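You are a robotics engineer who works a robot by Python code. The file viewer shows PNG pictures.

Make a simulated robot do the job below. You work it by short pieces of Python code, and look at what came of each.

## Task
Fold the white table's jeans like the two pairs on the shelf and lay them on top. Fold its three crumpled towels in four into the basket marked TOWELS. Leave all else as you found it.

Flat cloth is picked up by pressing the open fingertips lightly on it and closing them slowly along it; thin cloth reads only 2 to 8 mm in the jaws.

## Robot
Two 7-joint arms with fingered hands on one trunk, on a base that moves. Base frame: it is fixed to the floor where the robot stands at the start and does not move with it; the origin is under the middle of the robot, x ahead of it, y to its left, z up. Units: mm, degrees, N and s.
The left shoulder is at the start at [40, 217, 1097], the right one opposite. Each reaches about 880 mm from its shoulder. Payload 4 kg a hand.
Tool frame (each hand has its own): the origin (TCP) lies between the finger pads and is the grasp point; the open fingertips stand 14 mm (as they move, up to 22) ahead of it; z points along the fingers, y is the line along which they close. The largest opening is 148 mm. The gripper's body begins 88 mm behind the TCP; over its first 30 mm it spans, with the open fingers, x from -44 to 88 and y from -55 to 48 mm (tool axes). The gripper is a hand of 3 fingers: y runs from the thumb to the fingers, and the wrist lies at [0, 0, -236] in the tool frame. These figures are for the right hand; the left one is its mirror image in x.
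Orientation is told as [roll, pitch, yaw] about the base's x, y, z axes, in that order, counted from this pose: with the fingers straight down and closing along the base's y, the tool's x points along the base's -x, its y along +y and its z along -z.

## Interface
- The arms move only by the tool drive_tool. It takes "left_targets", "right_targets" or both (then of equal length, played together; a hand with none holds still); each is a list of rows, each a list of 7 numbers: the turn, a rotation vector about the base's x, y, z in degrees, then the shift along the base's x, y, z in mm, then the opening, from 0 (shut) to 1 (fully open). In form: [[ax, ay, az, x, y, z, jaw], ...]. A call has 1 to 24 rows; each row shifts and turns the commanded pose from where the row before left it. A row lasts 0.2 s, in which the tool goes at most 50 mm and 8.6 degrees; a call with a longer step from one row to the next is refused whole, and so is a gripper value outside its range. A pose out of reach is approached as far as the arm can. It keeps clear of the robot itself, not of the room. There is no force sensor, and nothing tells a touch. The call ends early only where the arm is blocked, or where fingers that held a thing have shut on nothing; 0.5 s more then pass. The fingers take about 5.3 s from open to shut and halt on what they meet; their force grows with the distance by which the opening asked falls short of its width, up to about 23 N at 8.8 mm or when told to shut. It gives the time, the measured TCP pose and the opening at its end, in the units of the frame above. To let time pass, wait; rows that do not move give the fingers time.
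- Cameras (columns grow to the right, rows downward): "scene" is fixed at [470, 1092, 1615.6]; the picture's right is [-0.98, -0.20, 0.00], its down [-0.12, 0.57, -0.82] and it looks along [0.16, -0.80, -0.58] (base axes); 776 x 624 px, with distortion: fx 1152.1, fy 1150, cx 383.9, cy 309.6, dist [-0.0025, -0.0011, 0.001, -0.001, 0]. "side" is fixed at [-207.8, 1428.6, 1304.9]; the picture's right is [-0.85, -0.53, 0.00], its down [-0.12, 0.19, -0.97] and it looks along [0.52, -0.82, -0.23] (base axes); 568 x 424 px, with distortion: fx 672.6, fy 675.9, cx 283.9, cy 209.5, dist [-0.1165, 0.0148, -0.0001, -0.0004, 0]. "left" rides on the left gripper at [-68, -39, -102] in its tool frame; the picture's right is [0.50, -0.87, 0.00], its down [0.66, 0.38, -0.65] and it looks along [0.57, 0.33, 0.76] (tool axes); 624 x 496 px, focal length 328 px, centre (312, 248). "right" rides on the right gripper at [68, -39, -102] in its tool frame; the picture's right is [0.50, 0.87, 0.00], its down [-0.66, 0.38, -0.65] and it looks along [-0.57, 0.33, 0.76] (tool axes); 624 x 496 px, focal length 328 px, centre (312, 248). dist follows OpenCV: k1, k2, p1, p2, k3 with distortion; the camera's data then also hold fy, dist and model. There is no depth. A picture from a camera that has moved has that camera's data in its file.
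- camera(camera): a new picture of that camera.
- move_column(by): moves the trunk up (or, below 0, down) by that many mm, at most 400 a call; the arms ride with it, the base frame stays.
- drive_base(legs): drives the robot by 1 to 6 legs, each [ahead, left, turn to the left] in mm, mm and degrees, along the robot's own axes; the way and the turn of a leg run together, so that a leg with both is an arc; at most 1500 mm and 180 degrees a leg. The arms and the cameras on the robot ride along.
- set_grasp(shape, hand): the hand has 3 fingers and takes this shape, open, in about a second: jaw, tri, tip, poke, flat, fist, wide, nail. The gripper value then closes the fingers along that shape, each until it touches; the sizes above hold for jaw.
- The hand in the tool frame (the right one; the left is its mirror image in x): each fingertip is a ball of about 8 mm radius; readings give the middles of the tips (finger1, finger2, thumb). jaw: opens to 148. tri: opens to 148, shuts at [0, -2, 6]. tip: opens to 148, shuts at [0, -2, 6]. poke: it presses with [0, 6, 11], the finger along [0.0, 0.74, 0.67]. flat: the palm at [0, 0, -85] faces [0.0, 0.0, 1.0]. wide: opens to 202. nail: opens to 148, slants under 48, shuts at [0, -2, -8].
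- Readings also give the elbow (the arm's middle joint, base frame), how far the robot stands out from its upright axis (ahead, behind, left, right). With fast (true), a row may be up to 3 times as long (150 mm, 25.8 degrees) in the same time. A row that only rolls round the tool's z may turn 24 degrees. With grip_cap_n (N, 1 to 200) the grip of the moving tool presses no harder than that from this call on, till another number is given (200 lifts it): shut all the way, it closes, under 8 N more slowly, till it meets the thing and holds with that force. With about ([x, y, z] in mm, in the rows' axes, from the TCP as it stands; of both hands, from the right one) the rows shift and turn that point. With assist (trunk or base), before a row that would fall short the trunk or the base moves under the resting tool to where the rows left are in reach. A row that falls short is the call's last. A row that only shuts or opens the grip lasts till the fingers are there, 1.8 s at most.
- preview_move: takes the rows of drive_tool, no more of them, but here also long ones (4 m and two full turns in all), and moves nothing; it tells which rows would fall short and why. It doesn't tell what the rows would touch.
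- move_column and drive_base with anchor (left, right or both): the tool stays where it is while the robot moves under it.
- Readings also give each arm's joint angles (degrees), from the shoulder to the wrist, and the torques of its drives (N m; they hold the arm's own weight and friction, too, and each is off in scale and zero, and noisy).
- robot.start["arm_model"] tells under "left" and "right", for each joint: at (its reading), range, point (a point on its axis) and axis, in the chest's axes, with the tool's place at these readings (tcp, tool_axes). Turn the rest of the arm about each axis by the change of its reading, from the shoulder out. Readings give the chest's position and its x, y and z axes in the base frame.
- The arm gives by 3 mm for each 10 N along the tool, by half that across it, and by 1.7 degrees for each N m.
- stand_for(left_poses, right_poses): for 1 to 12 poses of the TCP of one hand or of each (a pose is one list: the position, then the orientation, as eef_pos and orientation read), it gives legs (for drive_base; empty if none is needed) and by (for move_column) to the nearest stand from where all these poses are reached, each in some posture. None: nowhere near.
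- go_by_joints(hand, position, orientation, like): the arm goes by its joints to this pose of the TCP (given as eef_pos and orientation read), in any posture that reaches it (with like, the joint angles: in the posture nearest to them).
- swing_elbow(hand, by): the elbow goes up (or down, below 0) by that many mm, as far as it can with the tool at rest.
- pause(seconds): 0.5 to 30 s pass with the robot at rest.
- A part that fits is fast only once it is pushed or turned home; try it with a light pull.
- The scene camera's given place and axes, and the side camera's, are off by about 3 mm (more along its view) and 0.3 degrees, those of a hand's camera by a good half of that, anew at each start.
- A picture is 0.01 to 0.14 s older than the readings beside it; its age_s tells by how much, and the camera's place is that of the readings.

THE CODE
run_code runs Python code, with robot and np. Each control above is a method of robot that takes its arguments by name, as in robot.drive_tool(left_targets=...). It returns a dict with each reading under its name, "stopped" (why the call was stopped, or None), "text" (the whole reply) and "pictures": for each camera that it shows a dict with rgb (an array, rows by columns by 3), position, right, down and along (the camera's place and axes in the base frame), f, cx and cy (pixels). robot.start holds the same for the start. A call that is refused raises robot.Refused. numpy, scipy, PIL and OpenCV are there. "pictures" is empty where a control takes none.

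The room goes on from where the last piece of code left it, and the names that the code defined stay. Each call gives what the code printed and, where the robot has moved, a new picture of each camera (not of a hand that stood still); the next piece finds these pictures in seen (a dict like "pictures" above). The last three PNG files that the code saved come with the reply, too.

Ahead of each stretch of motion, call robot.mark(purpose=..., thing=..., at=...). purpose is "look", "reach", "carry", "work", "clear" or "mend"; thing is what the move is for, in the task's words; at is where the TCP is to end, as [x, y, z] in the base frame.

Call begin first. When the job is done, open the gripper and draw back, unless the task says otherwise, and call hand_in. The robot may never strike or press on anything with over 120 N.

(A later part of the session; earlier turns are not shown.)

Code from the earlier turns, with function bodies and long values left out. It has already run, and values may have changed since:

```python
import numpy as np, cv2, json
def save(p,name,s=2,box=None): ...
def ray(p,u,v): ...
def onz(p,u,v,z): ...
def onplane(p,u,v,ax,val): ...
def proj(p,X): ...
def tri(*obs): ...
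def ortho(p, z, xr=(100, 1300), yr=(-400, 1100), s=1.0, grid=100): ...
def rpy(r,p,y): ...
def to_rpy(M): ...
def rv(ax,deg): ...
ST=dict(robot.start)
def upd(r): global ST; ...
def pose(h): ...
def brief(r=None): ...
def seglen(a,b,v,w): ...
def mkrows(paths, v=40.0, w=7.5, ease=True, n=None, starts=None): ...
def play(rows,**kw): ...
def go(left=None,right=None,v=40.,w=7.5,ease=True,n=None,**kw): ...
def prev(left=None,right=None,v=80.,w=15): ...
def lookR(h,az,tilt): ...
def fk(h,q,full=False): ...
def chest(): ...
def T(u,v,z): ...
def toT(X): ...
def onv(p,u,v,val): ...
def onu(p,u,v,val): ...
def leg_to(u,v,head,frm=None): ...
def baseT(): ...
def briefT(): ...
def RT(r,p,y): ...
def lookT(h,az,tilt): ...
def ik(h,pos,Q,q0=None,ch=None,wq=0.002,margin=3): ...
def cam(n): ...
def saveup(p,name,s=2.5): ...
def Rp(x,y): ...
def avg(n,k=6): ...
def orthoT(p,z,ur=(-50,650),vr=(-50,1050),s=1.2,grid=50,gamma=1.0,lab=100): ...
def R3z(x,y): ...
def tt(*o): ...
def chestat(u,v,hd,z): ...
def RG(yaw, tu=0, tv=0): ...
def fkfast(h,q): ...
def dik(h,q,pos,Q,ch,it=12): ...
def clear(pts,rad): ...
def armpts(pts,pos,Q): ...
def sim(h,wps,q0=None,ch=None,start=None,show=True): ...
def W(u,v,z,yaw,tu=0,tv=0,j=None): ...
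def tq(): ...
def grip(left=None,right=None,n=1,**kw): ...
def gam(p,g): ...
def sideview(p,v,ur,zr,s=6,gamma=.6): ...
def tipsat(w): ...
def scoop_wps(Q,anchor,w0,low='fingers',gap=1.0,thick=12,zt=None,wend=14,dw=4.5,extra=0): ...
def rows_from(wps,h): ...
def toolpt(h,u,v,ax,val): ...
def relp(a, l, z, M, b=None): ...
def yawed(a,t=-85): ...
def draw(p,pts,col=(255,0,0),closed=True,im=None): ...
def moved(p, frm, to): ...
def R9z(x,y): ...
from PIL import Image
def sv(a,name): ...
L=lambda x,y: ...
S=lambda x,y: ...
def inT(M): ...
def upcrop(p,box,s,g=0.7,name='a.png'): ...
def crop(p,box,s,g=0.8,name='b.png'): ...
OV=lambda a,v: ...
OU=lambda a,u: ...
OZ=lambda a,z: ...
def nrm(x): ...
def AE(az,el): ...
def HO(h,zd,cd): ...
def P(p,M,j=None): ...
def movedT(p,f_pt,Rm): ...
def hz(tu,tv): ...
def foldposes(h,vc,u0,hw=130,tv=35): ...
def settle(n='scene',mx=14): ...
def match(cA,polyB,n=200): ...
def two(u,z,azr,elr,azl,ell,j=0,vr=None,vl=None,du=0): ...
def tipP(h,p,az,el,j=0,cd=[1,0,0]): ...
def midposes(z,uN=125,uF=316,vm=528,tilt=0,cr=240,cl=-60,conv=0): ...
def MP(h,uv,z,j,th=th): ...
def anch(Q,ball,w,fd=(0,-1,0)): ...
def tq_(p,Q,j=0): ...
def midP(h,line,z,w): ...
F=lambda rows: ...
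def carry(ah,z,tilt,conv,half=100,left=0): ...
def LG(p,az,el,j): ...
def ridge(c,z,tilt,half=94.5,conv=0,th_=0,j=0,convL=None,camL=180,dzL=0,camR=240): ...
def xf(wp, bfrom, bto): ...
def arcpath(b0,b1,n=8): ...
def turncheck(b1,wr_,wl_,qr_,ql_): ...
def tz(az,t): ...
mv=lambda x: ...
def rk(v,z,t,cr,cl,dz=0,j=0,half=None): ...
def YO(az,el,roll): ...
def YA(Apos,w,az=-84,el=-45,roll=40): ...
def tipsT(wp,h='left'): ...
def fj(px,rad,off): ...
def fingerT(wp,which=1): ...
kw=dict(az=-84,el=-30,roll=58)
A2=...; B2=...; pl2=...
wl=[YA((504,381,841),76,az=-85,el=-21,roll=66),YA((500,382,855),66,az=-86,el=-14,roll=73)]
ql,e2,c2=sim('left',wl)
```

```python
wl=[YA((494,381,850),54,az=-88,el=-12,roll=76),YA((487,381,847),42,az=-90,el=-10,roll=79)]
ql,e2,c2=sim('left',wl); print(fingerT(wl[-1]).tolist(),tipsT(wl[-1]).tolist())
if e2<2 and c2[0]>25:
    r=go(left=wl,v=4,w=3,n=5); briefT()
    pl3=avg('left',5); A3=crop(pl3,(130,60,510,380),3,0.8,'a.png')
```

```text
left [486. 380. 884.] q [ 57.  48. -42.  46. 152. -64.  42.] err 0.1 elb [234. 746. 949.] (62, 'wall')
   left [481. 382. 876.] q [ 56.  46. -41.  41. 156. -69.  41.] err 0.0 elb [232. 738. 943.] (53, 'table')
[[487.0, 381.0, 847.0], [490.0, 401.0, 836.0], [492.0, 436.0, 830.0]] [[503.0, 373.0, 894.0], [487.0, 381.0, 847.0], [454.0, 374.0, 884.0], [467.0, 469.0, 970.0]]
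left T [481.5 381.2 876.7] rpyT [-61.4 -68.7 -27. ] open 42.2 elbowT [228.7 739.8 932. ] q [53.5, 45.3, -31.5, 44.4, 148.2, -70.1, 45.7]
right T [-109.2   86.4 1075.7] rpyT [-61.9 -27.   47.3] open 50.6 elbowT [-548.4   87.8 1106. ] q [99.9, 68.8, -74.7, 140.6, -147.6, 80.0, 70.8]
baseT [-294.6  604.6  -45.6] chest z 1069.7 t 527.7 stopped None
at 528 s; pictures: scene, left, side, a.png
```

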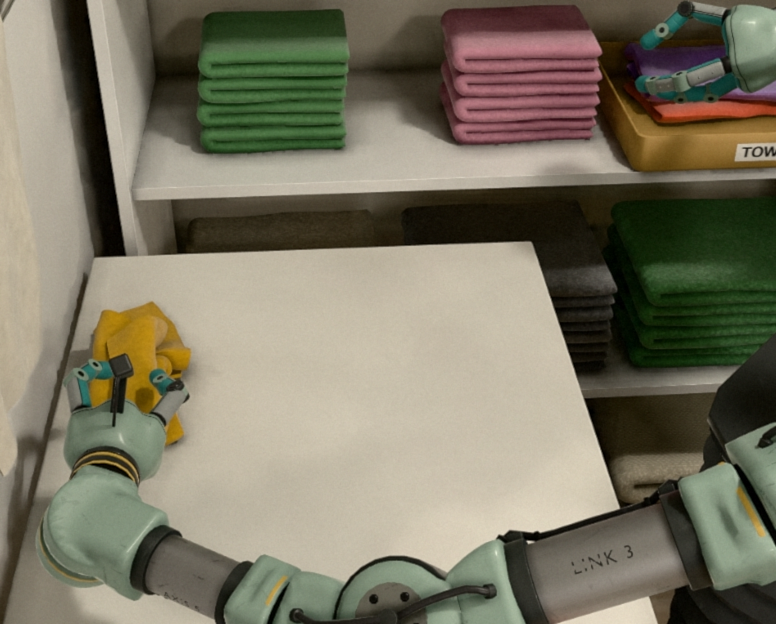

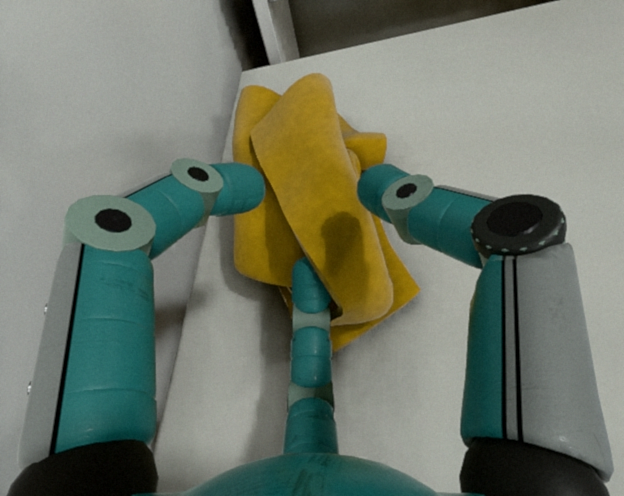

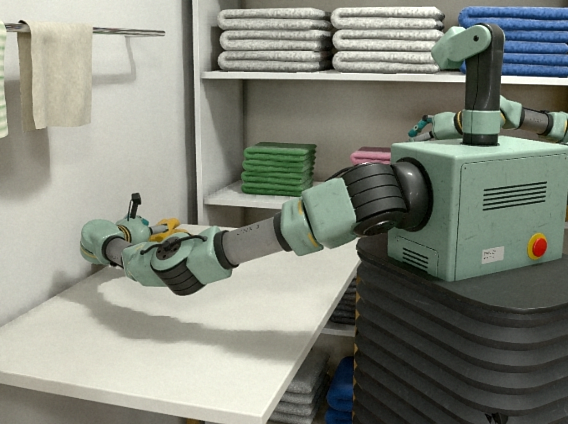

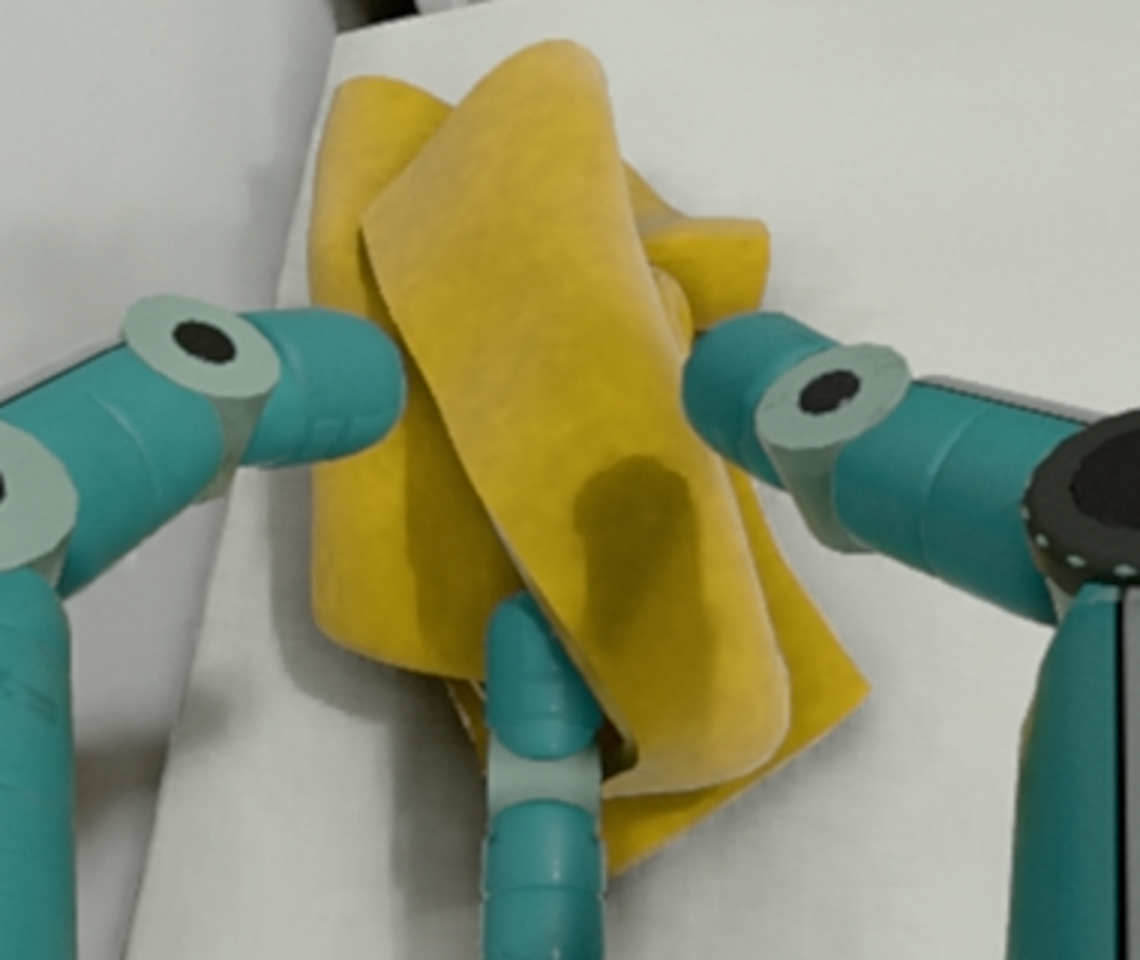

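```python
wl=[YA((500,380,838),58,az=-91,el=-17,roll=58),YA((514,375,816),72,az=-92,el=-27,roll=33)]
ql,e2,c2=sim('left',wl); print(fingerT(wl[-1]).tolist(),tipsT(wl[0]).tolist(),tipsT(wl[-1]).tolist(),fingerT(wl[-1],2).tolist())
if e2<2 and c2[0]>25:
    robot.mark(purpose='mend',thing='corner of the yellow towel',at=list(wl[-1][0]))
    r=go(left=wl,v=7,w=7); briefT()
    pl4=avg('left',5); A4=crop(pl4,(130,60,510,380),3,0.8,'a.png')
    pd=avg('side',6); B4=crop(pd,(105,195,215,280),10,0.85,'b.png'); pr4=avg('right',8); C4=crop(pr4,(285,175,375,325),8,0.8,'c.png')
```

```text
left [480. 377. 870.] q [ 58.  44. -33.  42. 141. -74.  31.] err 0.0 elb [233. 724. 945.] (56, 'wall')
   left [477. 371. 840.] q [ 61.  42. -36.  39. 131. -77.  12.] err 0.0 elb [235. 707. 953.] (51, 'table')
[[514.0, 375.0, 816.0], [526.0, 395.0, 819.0], [532.0, 427.0, 831.0]] [[497.0, 361.0, 899.0], [500.0, 380.0, 838.0], [443.0, 372.0, 867.0], [440.0, 456.0, 963.0]] [[478.0, 345.0, 877.0], [514.0, 375.0, 816.0], [438.0, 376.0, 820.0], [414.0, 444.0, 925.0]] [[438.0, 376.0, 820.0], [427.0, 396.0, 823.0], [423.0, 428.0, 836.0]]
left T [477.3 371.1 840.2] rpyT [  41.7  -52.6 -140.6] open 71.4 elbowT [234.  710.4 948. ] q [58.9, 41.8, -30.9, 41.5, 127.8, -78.6, 13.8]
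right T [-109.2   86.3 1075.7] rpyT [-61.9 -27.   47.3] open 50.6 elbowT [-548.4   87.8 1106. ] q [99.8, 68.8, -74.7, 140.7, -147.7, 79.9, 70.9]
baseT [-294.6  604.6  -45.6] chest z 1070.5 t 530.1 stopped None
at 530 s; pictures: scene, left, side, a.png, b.png, c.png
```

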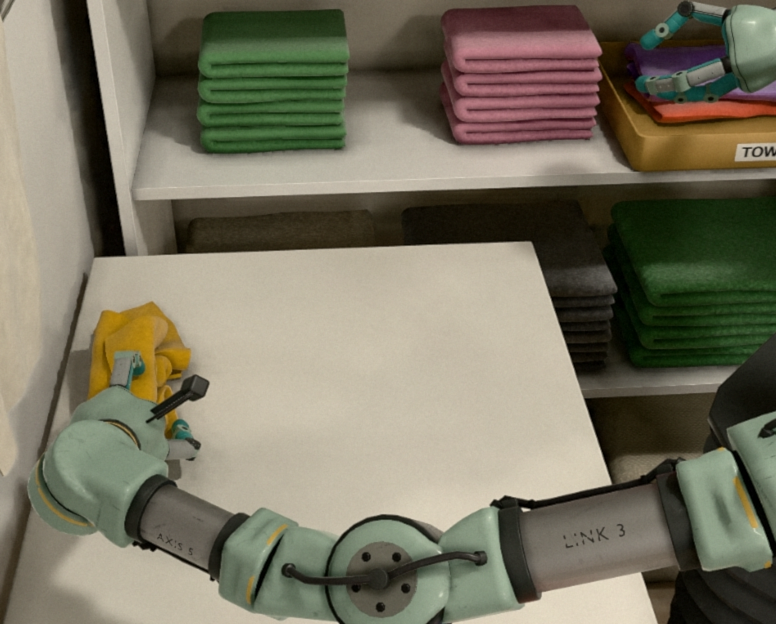

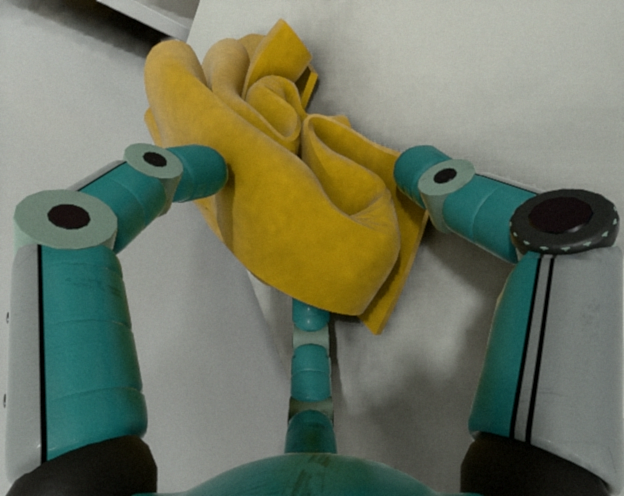

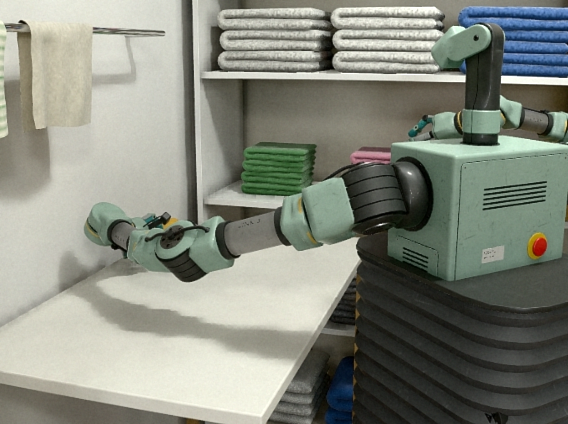

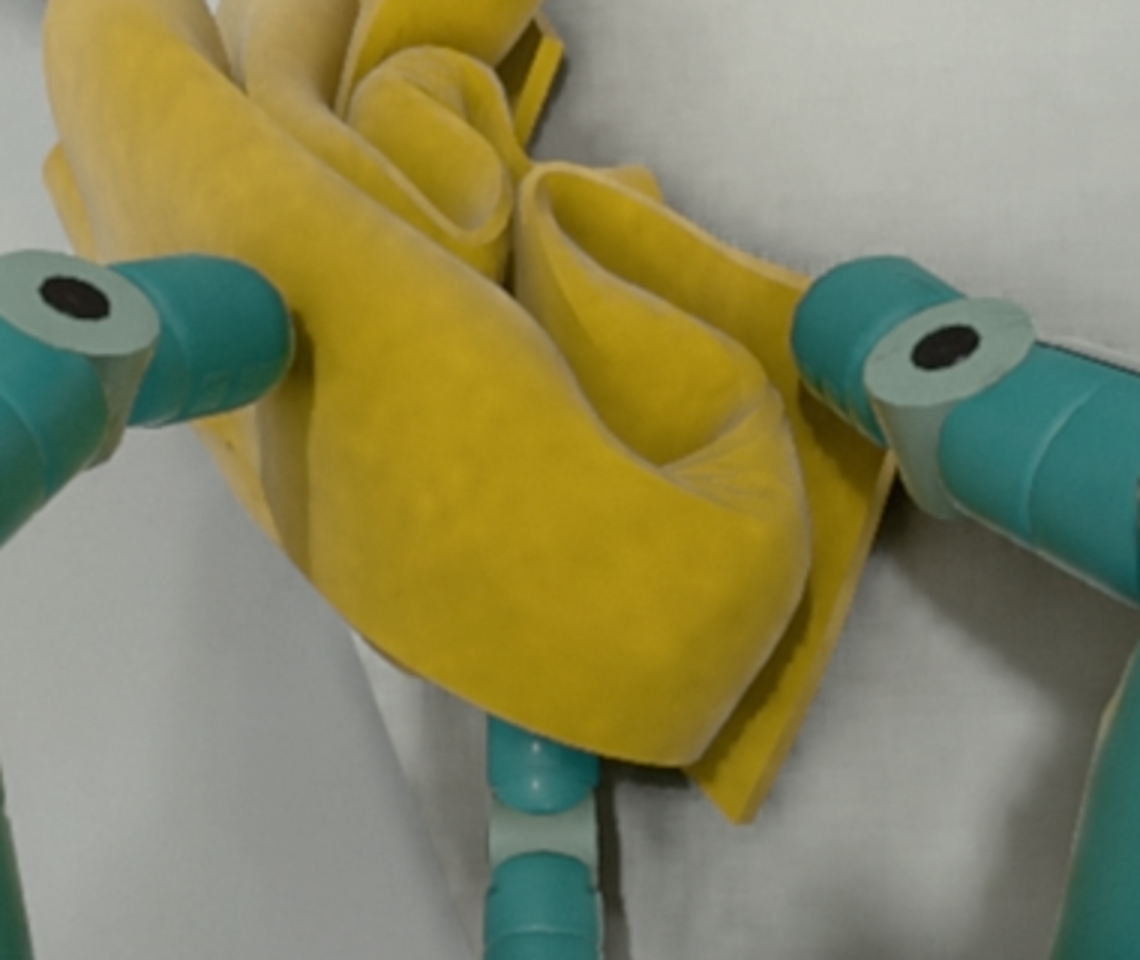

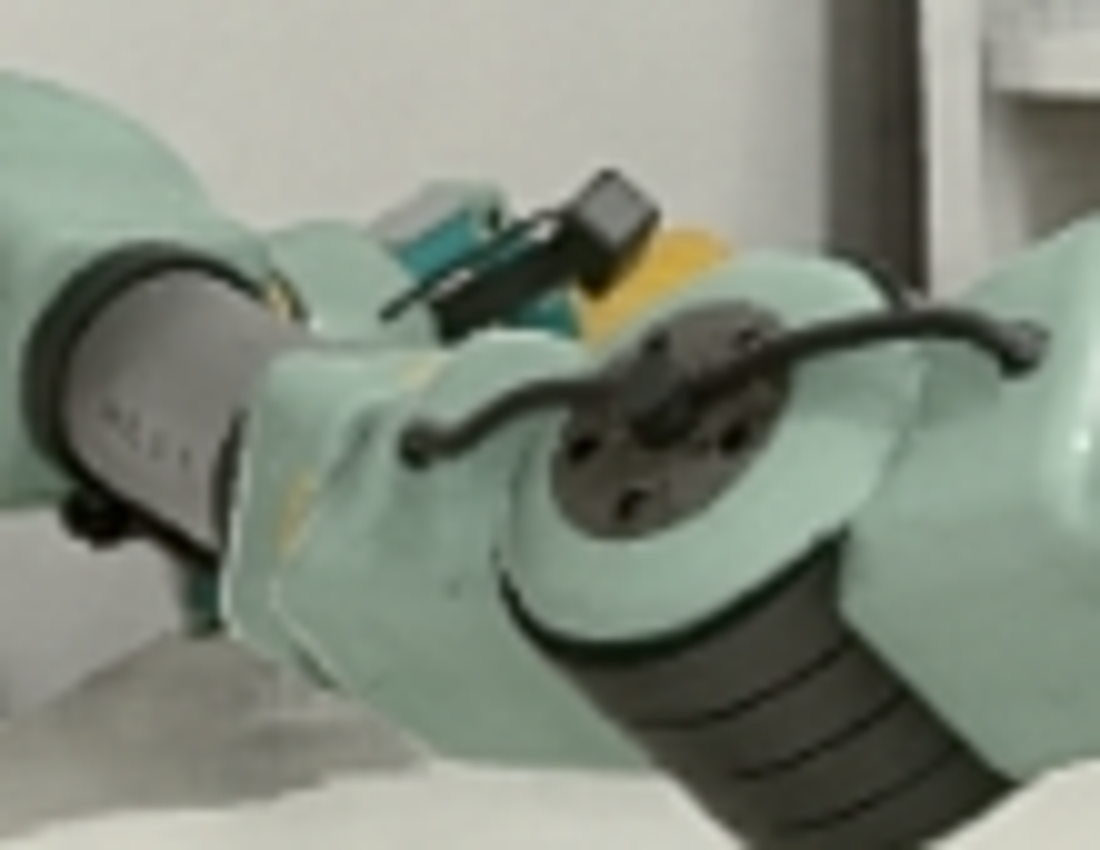

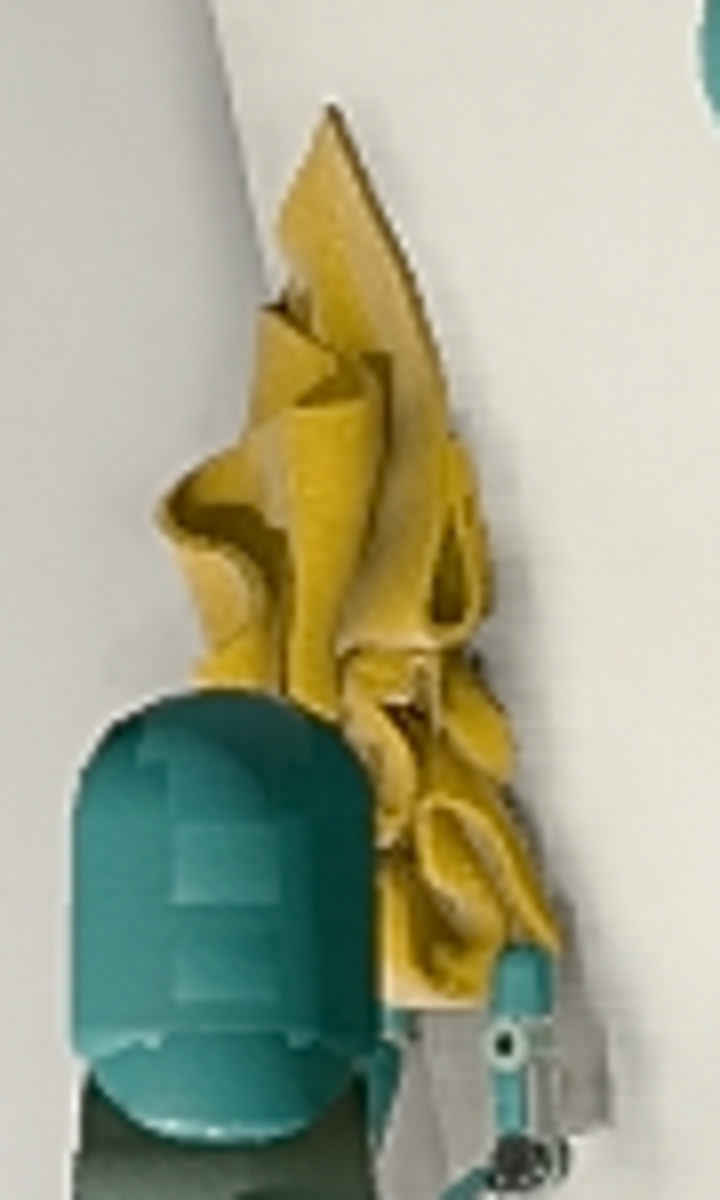

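```python
for a in [(690,765),(620,760),(543,738),(450,692),(360,635),(300,565),(810,560),(780,400),(665,468)]: print(a,[OZ(A4(*a),z).tolist() for z in (815,825,835,845,855)])
print('low',OZ(A4(745,822),803),OZ(A4(890,460),803))
print('loop',tt(A4(540,170),C4(428,805)),'kink',tt(A4(665,468),C4(420,965)), 'nose',tt(A4(690,765),C4(440,1008)))
print(proj(pl4,T(514,375,816)),proj(pr4,T(514,375,816)))
```

```text
(690, 765) [[497.0, 401.0, 815.0], [490.0, 405.0, 825.0], [482.0, 409.0, 835.0], [475.0, 414.0, 845.0], [467.0, 418.0, 855.0]]
(620, 760) [[508.0, 393.0, 815.0], [500.0, 398.0, 825.0], [491.0, 403.0, 835.0], [483.0, 408.0, 845.0], [475.0, 412.0, 855.0]]
(543, 738) [[521.0, 380.0, 815.0], [511.0, 386.0, 825.0], [502.0, 392.0, 835.0], [492.0, 398.0, 845.0], [483.0, 404.0, 855.0]]
(450, 692) [[537.0, 359.0, 815.0], [526.0, 367.0, 825.0], [515.0, 375.0, 835.0], [504.0, 383.0, 845.0], [493.0, 391.0, 855.0]]
(360, 635) [[556.0, 330.0, 815.0], [543.0, 341.0, 825.0], [531.0, 351.0, 835.0], [518.0, 362.0, 845.0], [505.0, 373.0, 855.0]]
(300, 565) [[568.0, 300.0, 815.0], [554.0, 313.0, 825.0], [540.0, 327.0, 835.0], [526.0, 340.0, 845.0], [512.0, 353.0, 855.0]]
(810, 560) [[464.0, 392.0, 815.0], [460.0, 397.0, 825.0], [455.0, 402.0, 835.0], [451.0, 407.0, 845.0], [447.0, 412.0, 855.0]]
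(780, 400) [[454.0, 372.0, 815.0], [451.0, 379.0, 825.0], [447.0, 385.0, 835.0], [444.0, 392.0, 845.0], [440.0, 399.0, 855.0]]
(665, 468) [[474.0, 364.0, 815.0], [469.0, 372.0, 825.0], [464.0, 379.0, 835.0], [458.0, 387.0, 845.0], [453.0, 394.0, 855.0]]
low [502. 408. 803.] [452. 383. 803.]
loop (array([454.8, 322.6, 831.6]), [0.1, 0.1]) kink (array([465.3, 377.3, 837.2]), [3.3, 3.3]) nose (array([491.4, 403.9, 824.7]), [1.4, 1.4])
[[312.3 288.7]] [[337.1 287. ]]
at 530 s; pictures: none, as the robot has not moved
```

```python
pl4=avg('left',16)
a=np.asarray(pl4['rgb']).astype(float)[170:350,230:440]
a=np.clip((a-15)/(170-15),0,1)**0.8*255
Image.fromarray(a.astype(np.uint8)).resize((210*6,180*6),Image.LANCZOS).save('a.png')
ps=avg('scene',8); C5=crop(ps,(80,330,220,470),7,0.8,'b.png')
```

```text
at 530 s; pictures: a.png, b.png
```

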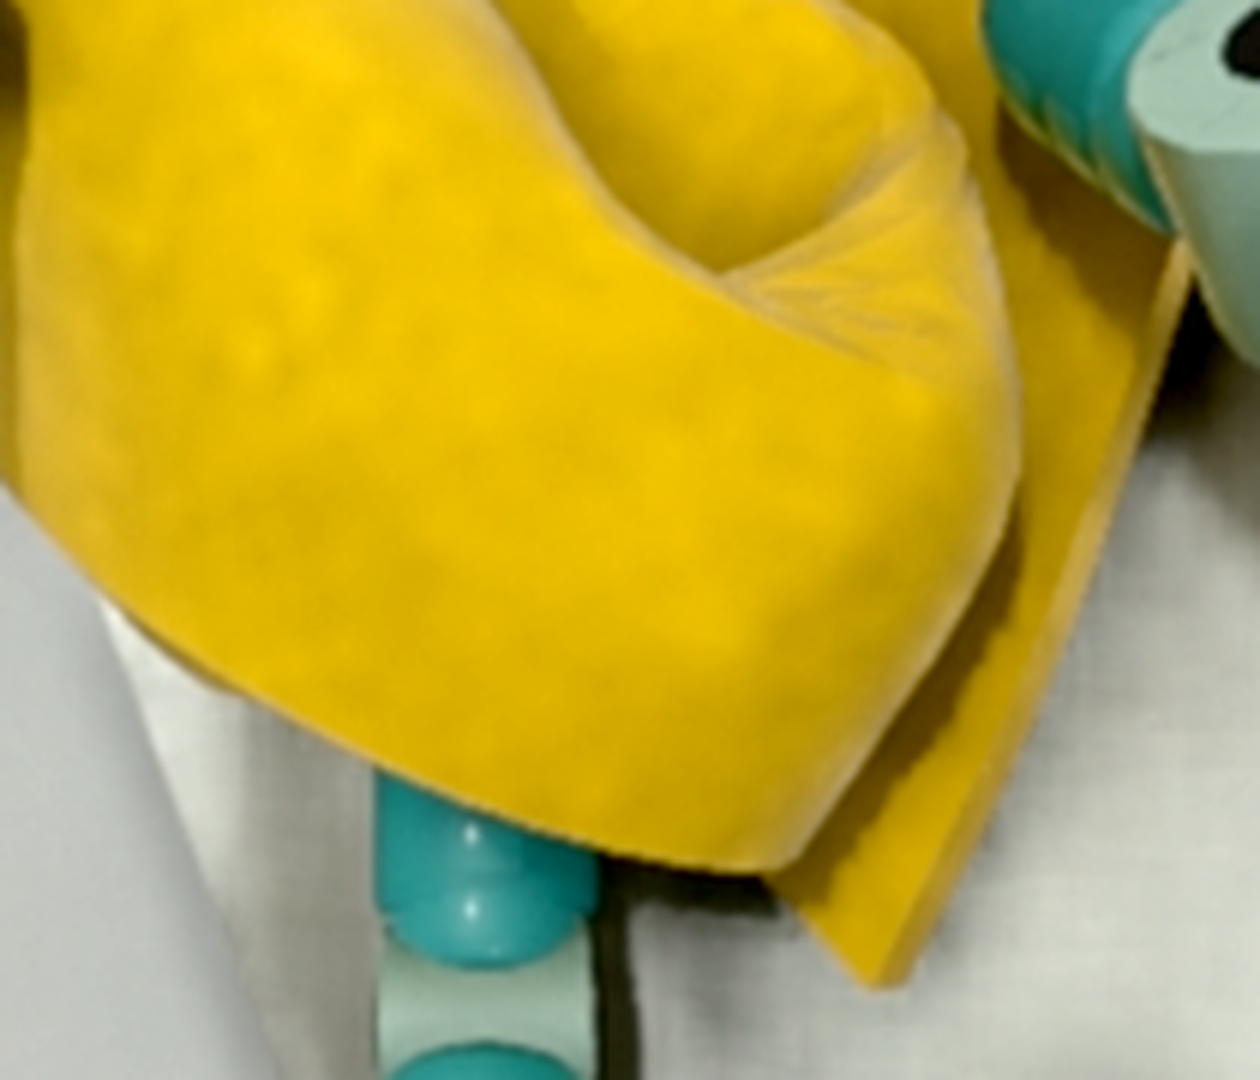

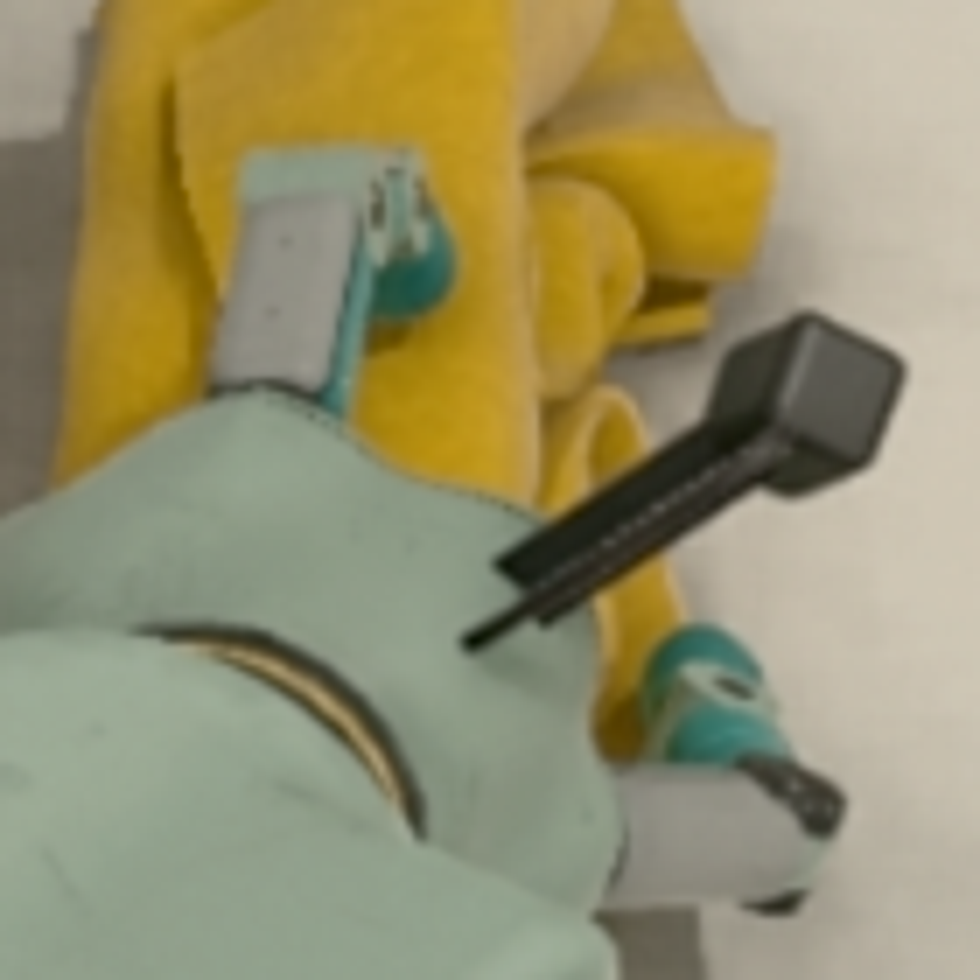

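```python
wl=[YA((500,377,819),70,az=-93,el=-27,roll=33),YA((488,379,824),64,az=-94,el=-26,roll=35),YA((486,380,835),54,az=-94,el=-24,roll=43),YA((485,380,844),42,az=-94,el=-21,roll=52)]
ql,e2,c2=sim('left',wl); print(fingerT(wl[-1]).tolist(),tipsT(wl[1]).tolist(),tipsT(wl[-1]).tolist())
if e2<2 and c2[0]>25:
    robot.mark(purpose='reach',thing='corner of the yellow towel',at=list(wl[-1][0]))
    r=go(left=wl,v=6,w=4,n=9); briefT()
    pl5=avg('left',6); A5=crop(pl5,(130,60,510,380),3,0.8,'a.png')
```

```text
left [464. 374. 843.] q [ 57.  43. -31.  46. 128. -78.  16.] err 0.0 elb [231. 720. 941.] (53, 'table')
   left [455. 377. 847.] q [ 55.  44. -31.  49. 129. -77.  18.] err 0.0 elb [230. 731. 937.] (56, 'table')
   left [460. 378. 859.] q [ 56.  44. -31.  48. 132. -78.  25.] err 0.2 elb [232. 729. 943.] (60, 'table')
   left [467. 379. 867.] q [ 57.  44. -30.  44. 136. -79.  30.] err 0.0 elb [233. 724. 946.] (58, 'wall')
[[485.0, 380.0, 844.0], [495.0, 400.0, 840.0], [505.0, 434.0, 843.0]] [[457.0, 354.0, 880.0], [488.0, 379.0, 824.0], [419.0, 381.0, 829.0], [396.0, 453.0, 933.0]] [[477.0, 363.0, 890.0], [485.0, 380.0, 844.0], [438.0, 377.0, 862.0], [424.0, 455.0, 962.0]]
left T [466.9 378.  868.3] rpyT [  20.5  -67.7 -115.8] open 42.2 elbowT [232.9 732.5 943. ] q [56.1, 44.7, -29.9, 47.1, 134.9, -77.4, 31.3]
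right T [-109.1   86.4 1075.7] rpyT [-61.9 -27.   47.3] open 50.6 elbowT [-548.4   87.8 1106. ] q [99.8, 68.8, -74.7, 140.7, -147.7, 79.9, 70.9]
baseT [-294.6  604.6  -45.6] chest z 1070.5 t 532.5 stopped None
at 533 s; pictures: scene, left, side, a.png
```

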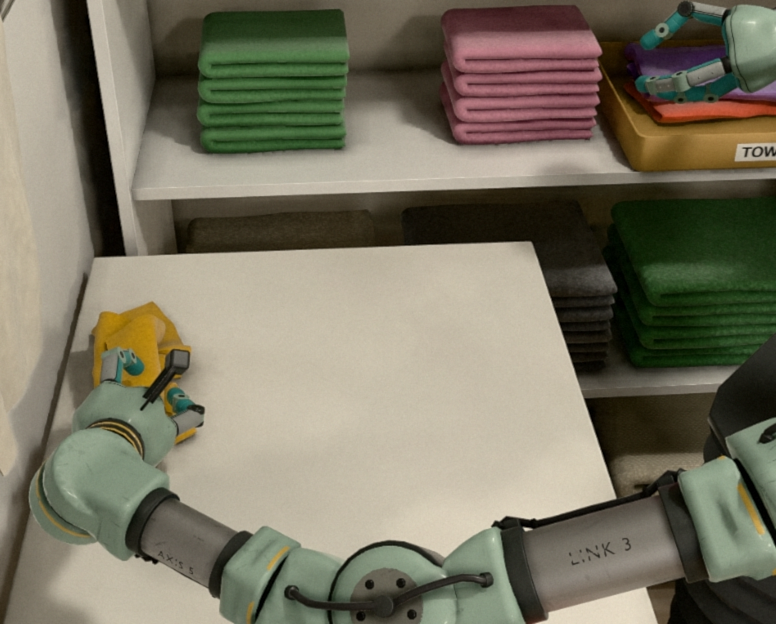

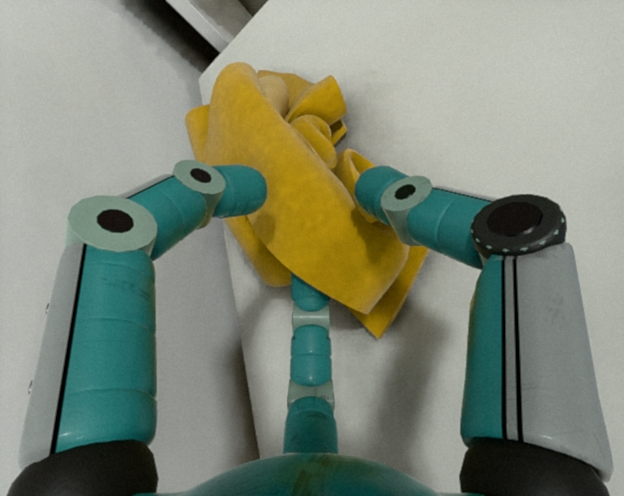

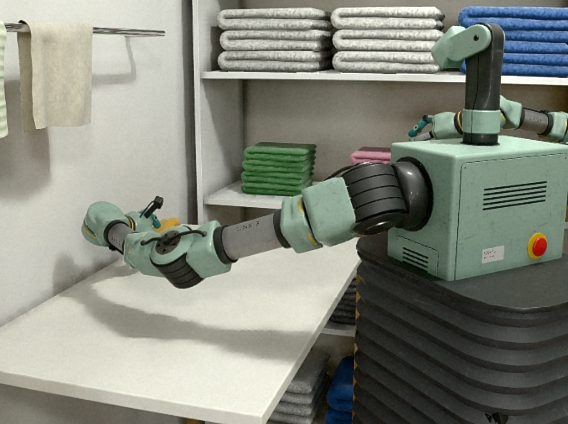

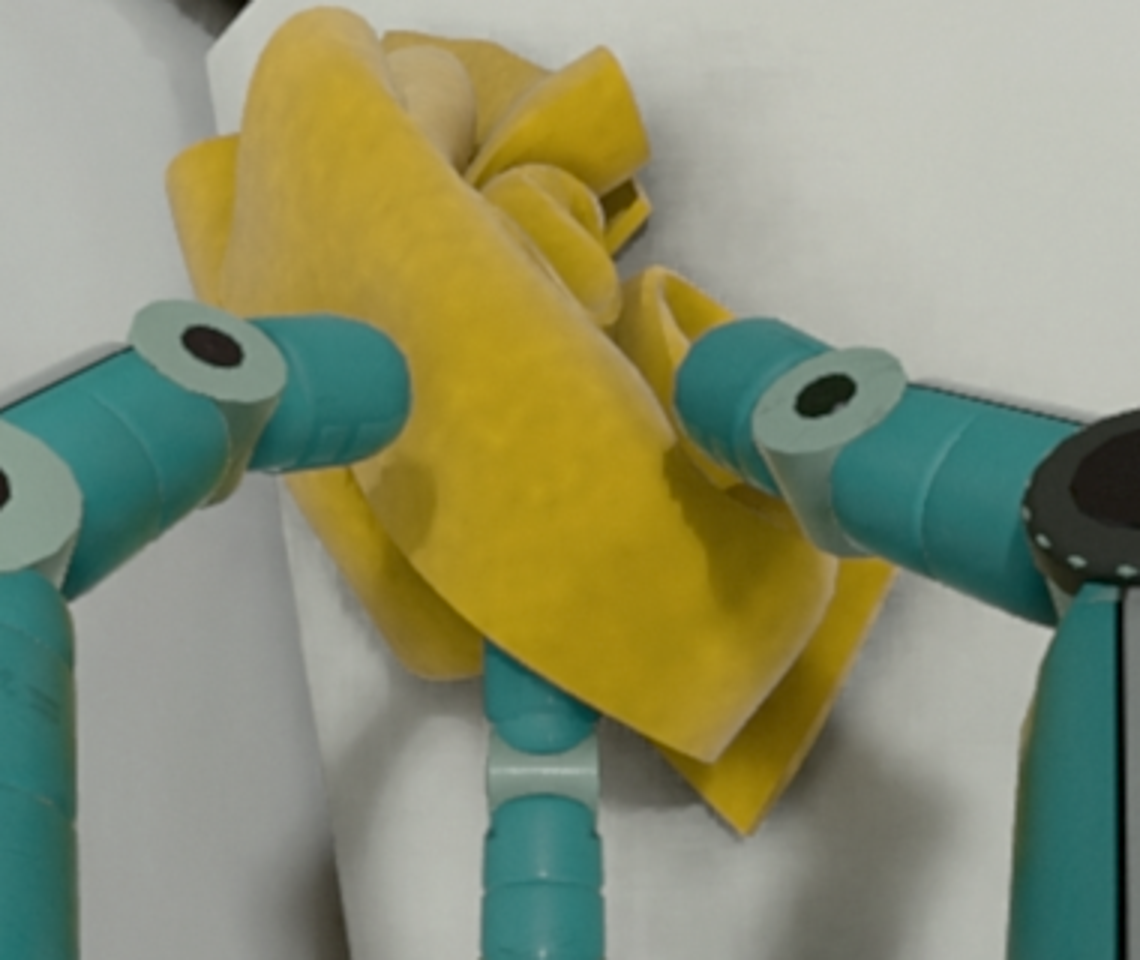

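```python
kw=dict(az=-94,el=-21,roll=52)
wps=[YA((485-1.5*s,379.5,844),w,**kw) for s,w in zip(np.linspace(0,1,7),np.linspace(37,8,7))]
upd(robot.drive_tool(left_targets=F(rows_from(wps,'left'))))
grip(left=0.0,n=2); briefT(); print(ST['left_fingertips'])
pl6=avg('left',6); A6=crop(pl6,(130,60,510,380),3,0.8,'a.png')
```

```text
left T [476.7 382.2 854.6] rpyT [  19.9  -67.3 -115.3] open 9.6 elbowT [234.2 718.6 946. ] q [58.0, 42.9, -29.5, 40.0, 135.6, -80.6, 27.8]
right T [-109.2   86.4 1075.7] rpyT [-61.9 -27.   47.3] open 50.6 elbowT [-548.4   87.8 1106. ] q [99.8, 68.8, -74.7, 140.7, -147.7, 79.9, 70.9]
baseT [-294.6  604.6  -45.6] chest z 1070.5 t 535.3 stopped None
[[-7.2, 4.6, 4.3], [8.4, 6.2, 3.6], [-0.1, -9.7, 4.2]]
at 535 s; pictures: scene, left, side, a.png
```

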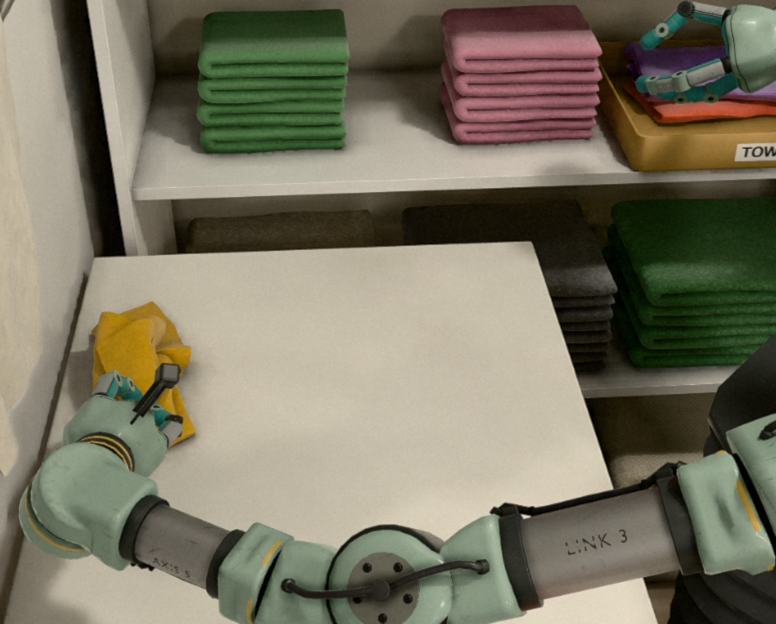

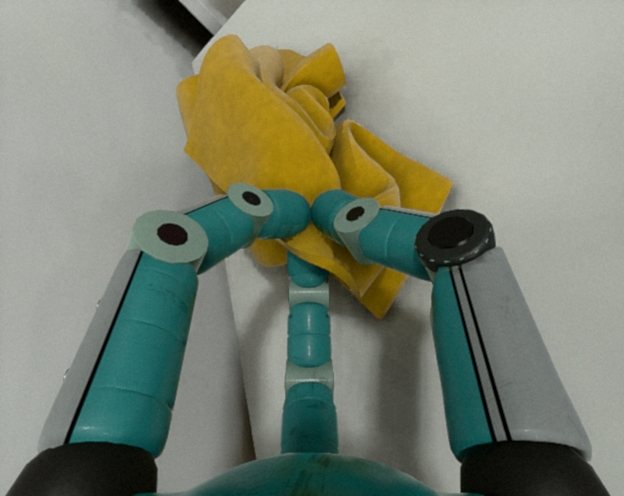

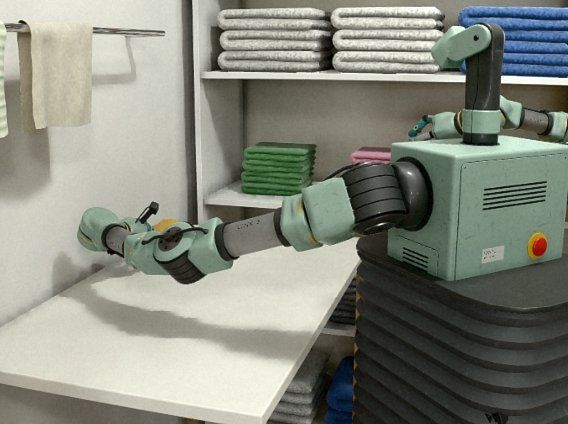

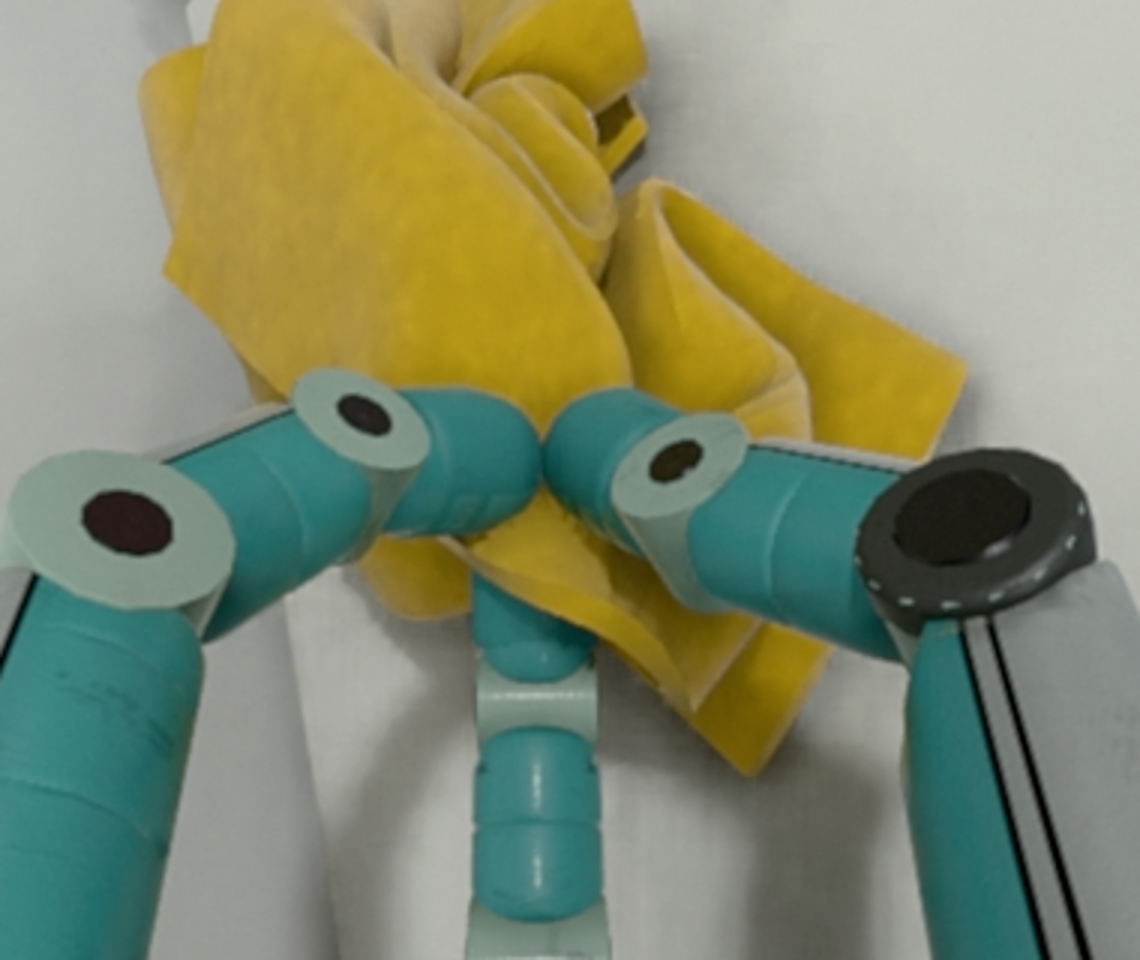

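```python
def YP(p,az,el,camang,j=0):
    return P(p,YO(az,el,180-camang)[0],j)
wl=[YP((462,400,960),-90,-23,115),YP((400,460,1110),-78,-26,75),YP((330,540,1230),-64,-28,35),YP((280,600,1290),-52,-28,0)]
ql,e2,c2=sim('left',wl)
b0=[float(x) for x in baseT()]; b2=(-310,680,5)
lg,path=arcpath(b0,b2); cz=ST['chest position'][2]; print(lg)
pR=pose('right'); qr=np.array(ST['right_joint angles']); q_=ql.copy()
for b_ in path:
    ch=chestat(*b_,cz); w2=xf((pR[0],pR[1],0),b0,b_)
    q_,e2_,c2_=sim('left',[wl[-1]],q0=q_,ch=ch,start=wl[-1][:2],show=False); _,e1,c1=sim('right',[w2],q0=qr,ch=ch,start=w2[:2],show=False)
    print(np.round(b_),q_.round(0),round(e2_,1),c2_,c1,toT(w2[0]).round(0))
```

```text
left [462. 400. 960.] q [ 62.  54. -36.  62. 132. -73.  61.] err 0.1 elb [242. 775. 984.] (59, 'wall')
   left [ 400.  460. 1110.] q [ 80.  72. -49.  92. 121. -70. 141.] err 0.1 elb [ 229.  869. 1067.] (94, 'wall')
   left [ 330.  540. 1230.] q [ 169.   66. -146.   87.  150.  -61.  171.] err 104.1 elb [ 161.  918. 1231.] (191, 'wall')
   left [ 280.  600. 1290.] q [ 169.   72. -146.   81.  163.  -51.  171.] err 325.4 elb [ 168.  936. 1191.] (178, 'wall')
[-41.92602556595816, 67.50783639788933, 50.599999999999994]
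[-295.  605.  -46.] [ 169.   72. -146.   80.  163.  -52.  171.] 320.9 (182, 'wall') (50, 'panel') [-109.   86. 1076.]
[-293.  614.  -39.] [ 169.   70. -146.   90.  163.  -43.  171.] 265.5 (234, 'wall') (47, 'panel') [ -51.  120. 1076.]
[-292.  624.  -33.] [ 169.   65. -146.   98.  163.  -34.  171.] 212.8 (244, 'table') (80, 'panel') [   2.  159. 1076.]
[-292.  634.  -27.] [ 169.   58. -146.  105.  163.  -23.  171.] 181.4 (253, 'table') (91, 'up1') [  51.  204. 1076.]
[-294.  644.  -20.] [ 169.   50. -146.  112.  163.  -12.  171.] 191.3 (265, 'table') (95, 'up1') [  95.  255. 1076.]
[-296.  654.  -14.] [ 157.   35. -146.  111.  163.    6.  171.] 150.3 (279, 'table') (104, 'up1') [ 133.  310. 1076.]
[-300.  663.   -8.] [ 147.   31. -135.  104.  163.    2.  171.] 149.4 (296, 'table') (118, 'up1') [ 165.  368. 1076.]
[-304.  672.   -1.] [ 140.   25. -126.   97.  163.   -1.  171.] 149.0 (315, 'table') (138, 'up1') [ 190.  430. 1076.]
[-310.  680.    5.] [ 134.   18. -118.   89.  163.   -6.  171.] 148.3 (336, 'table') (165, 'up1') [ 208.  494. 1076.]
at 535 s; pictures: none, as the robot has not moved
```

```python
wl=[YP((462,400,960),-90,-25,140),YP((400,460,1110),-78,-32,185),YP((330,540,1230),-62,-38,240),YP((280,600,1290),-50,-40,290)]
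ql,e2,c2=sim('left',wl)
q_=ql.copy()
for b_ in path[::2]:
    ch=chestat(*b_,cz)
    q_,e2_,c2_=sim('left',[wl[-1]],q0=q_,ch=ch,start=wl[-1][:2],show=False)
    print(np.round(b_),q_.round(0),round(e2_,1),c2_)
ch=chestat(*b2,cz)
for az,el in [(-50,-42),(-42,-48)]:
    print(az,el)
    lay=[tipP('left',(150,668,1275),az,el),tipP('left',(203,668,1205),az,el),tipP('left',(278,668,1152),az,el-2),tipP('left',(365,668,1030),az,el-4),tipP('left',(264,673,950),az,el-2),tipP('left',(170,680,830),az,el)]
    sim('left',lay,q0=q_,ch=ch,start=wl[-1][:2])
```

```text
left [462. 400. 960.] q [ 62.  52. -33.  61. 128. -77.  40.] err 0.1 elb [242. 768. 983.] (58, 'wall')
   left [ 400.  460. 1110.] q [ 76.  65. -35.  89. 120. -89.  41.] err 0.0 elb [ 241.  832. 1053.] (94, 'wall')
   left [ 330.  540. 1230.] q [ 103.   65.  -41.   99.  133. -125.   32.] err 0.0 elb [ 233.  843. 1133.] (189, 'wall')
   left [ 280.  600. 1290.] q [ 125.   64.  -51.  101.  155. -152.   17.] err 0.0 elb [ 212.  855. 1192.] (224, 'table')
[-295.  605.  -46.] [ 124.   64.  -50.  100.  154. -152.   16.] 0.1 (231, 'table')
[-292.  624.  -33.] [ 111.   46.  -40.   95.  142. -147.    9.] 0.1 (241, 'table')
[-294.  644.  -20.] [ 106.   25.  -32.   85.  130. -145.    0.] 0.0 (252, 'table')
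[-300.  663.   -8.] [ 103.    4.  -23.   71.  113. -143.  -14.] 0.0 (266, 'table')
[-310.  680.    5.] [ 108.  -15.  -14.   50.   92. -128.  -38.] 0.0 (297, 'table')
-50 -42
   left [ 147.  671. 1279.] q [ 103.   -0.  -23.   90.  144. -161.  -81.] err 0.0 elb [  56.  915. 1180.] (278, 'table')
   left [ 200.  671. 1209.] q [  90.   -4.  -19.   93.  134. -163.  -89.] err 0.0 elb [  72.  897. 1103.] (229, 'table')
   left [ 275.  671. 1156.] q [  83.  -12.   -8.   81.  113. -163. -113.] err 0.1 elb [  69.  847. 1062.] (193, 'table')
   left [ 362.  671. 1034.] q [  74.  -19.    4.   66.   67. -132. -162.] err 0.0 elb [  57.  811. 1009.] (140, 'table')
   left [261. 676. 954.] q [  51.  -22.   -1.  102.   90. -162. -135.] err 0.1 elb [  1. 787. 884.] (15, 'table')
   left [167. 683. 834.] q [  24.  -22.   -5.  123.   80. -152. -151.] err 0.1 elb [-117.  774.  775.] (-16, 'table')
-42 -48
   left [ 147.  671. 1279.] q [ 108.    1.  -30.   86.  149. -163.  -83.] err 0.1 elb [  44.  917. 1214.] (291, 'table')
   left [ 200.  671. 1209.] q [  96.   -1.  -28.   89.  137. -163.  -90.] err 0.0 elb [  67.  906. 1137.] (254, 'table')
   left [ 275.  671. 1157.] q [  88.  -10.  -17.   77.  115. -163. -112.] err 0.1 elb [  70.  858. 1088.] (217, 'table')
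   left [ 362.  670. 1035.] q [  77.  -17.   -5.   63.   68. -133. -160.] err 0.2 elb [  61.  817. 1025.] (156, 'table')
   left [261. 676. 955.] q [  54.  -16.  -13.  100.   94. -163. -128.] err 0.0 elb [ 17. 819. 893.] (24, 'table')
   left [167. 683. 834.] q [  27.  -17.  -15.  123.   79. -155. -142.] err 0.1 elb [-101.  802.  775.] (-28, 'table')
at 535 s; pictures: none, as the robot has not moved
```

```python
for az,el in [(-50,-42),(-42,-48)]:
    print(az,el)
    lay=[tipP('left',(240,620,1290),az,el),tipP('left',(150,668,1275),az,el),tipP('left',(203,668,1205),az,el),tipP('left',(278,668,1152),az,el-2),tipP('left',(365,668,1030),az,el-4),tipP('left',(264,673,950),az,el-2),tipP('left',(170,680,830),az,el)]
    st=tipP('left',(150,668,1275),-30,-50)
    q1,_,_=sim('left',[tipP('left',(278,668,1152),-35,-57),st],q0=np.array([106.7,2,-94,51.5,123.2,-77.5,-168.7]),ch=ch,show=False)
    sim('left',lay,q0=q1,ch=ch,start=st[:2])
```

```text
-50 -42
   left [ 237.  623. 1294.] q [ 131.    9.  -85.   63.  140.  -82. -148.] err 0.0 elb [ -22.  950. 1312.] (334, 'table')
   left [ 147.  671. 1279.] q [ 136.   24.  -86.   90.  139.  -77. -136.] err 0.0 elb [ -67. 1040. 1322.] (336, 'table')
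   left [ 200.  671. 1209.] q [ 127.   24.  -88.   93.  128.  -69. -139.] err 0.0 elb [ -30. 1044. 1281.] (330, 'table')
   left [ 275.  671. 1156.] q [ 118.   19.  -88.   81.  126.  -69. -150.] err 0.0 elb [  10. 1018. 1239.] (314, 'table')
   left [ 362.  671. 1034.] q [ 103.   13.  -89.   66.  119.  -64. -166.] err 0.0 elb [  53.  982. 1156.] (246, 'wall')
   left [261. 676. 954.] q [ 102.   25.  -98.  102.   92.  -50. -137.] err 0.0 elb [  30. 1057. 1137.] (194, 'table')
   left [167. 683. 834.] q [  84.   31. -100.  123.   56.  -56. -109.] err 0.0 elb [  16. 1091. 1036.] (70, 'table')
-42 -48
   left [ 237.  623. 1294.] q [ 134.    4.  -88.   56.  143.  -91. -149.] err 0.0 elb [ -32.  915. 1327.] (336, 'table')
   left [ 147.  671. 1279.] q [ 140.   19.  -88.   86.  143.  -85. -136.] err 0.0 elb [ -74. 1010. 1343.] (336, 'table')
   left [ 200.  671. 1209.] q [ 131.   20.  -90.   89.  131.  -77. -139.] err 0.0 elb [ -35. 1016. 1303.] (334, 'table')
   left [ 275.  671. 1157.] q [ 121.   15.  -91.   77.  128.  -77. -149.] err 0.0 elb [   7.  991. 1260.] (322, 'table')
   left [ 362.  670. 1035.] q [ 106.    9.  -92.   63.  119.  -71. -164.] err 0.0 elb [  53.  956. 1176.] (248, 'wall')
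   left [261. 676. 955.] q [ 106.   21. -101.  100.   94.  -57. -134.] err 0.0 elb [  35. 1031. 1165.] (203, 'table')
   left [167. 683. 834.] q [  92.   26. -106.  123.   61.  -64. -103.] err 0.0 elb [  36. 1059. 1078.] (80, 'table')
at 535 s; pictures: none, as the robot has not moved
```

```python
wl=[YP((462,400,960),-90,-25,142),YP((390,465,1120),-76,-30,195),YP((330,530,1220),-64,-32,245)]
ql,e2,c2=sim('left',wl)
if e2<2 and c2[0]>25:
    robot.mark(purpose='work',thing='yellow towel',at=list(T(260,610,1390)))
    r=go(left=wl,v=24,w=7); briefT(); print(ST['left_fingertips'])
    pl=avg('left',3); A=crop(pl,(130,60,510,380),3,0.8,'a.png')
```

```text
left [462. 400. 960.] q [ 62.  52. -33.  61. 128. -77.  38.] err 0.1 elb [242. 768. 982.] (58, 'wall')
   left [ 390.  465. 1120.] q [ 74.  66. -32.  94. 117. -87.  35.] err 0.0 elb [ 237.  843. 1051.] (94, 'wall')
   left [ 330.  530. 1220.] q [  94.   68.  -34.  104.  125. -113.   20.] err 0.0 elb [ 232.  855. 1107.] (190, 'table')
left T [ 329.7  530.8 1220.1] rpyT [  52.5   28.8 -174.3] open 9.0 elbowT [ 232.   857.2 1109. ] q [94.7, 68.1, -33.9, 104.6, 126.3, -114.0, 20.7]
right T [-109.2   86.5 1075.8] rpyT [-61.9 -27.   47.3] open 50.6 elbowT [-548.4   87.8 1106. ] q [99.7, 68.8, -74.7, 140.5, -147.7, 79.8, 70.9]
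baseT [-294.6  604.6  -45.6] chest z 1070.5 t 539.7 stopped None
[[-6.3, 3.8, 2.6], [11.4, 4.6, 4.9], [-0.1, -9.7, 4.2]]
at 541 s; pictures: scene, left, side, a.png
```

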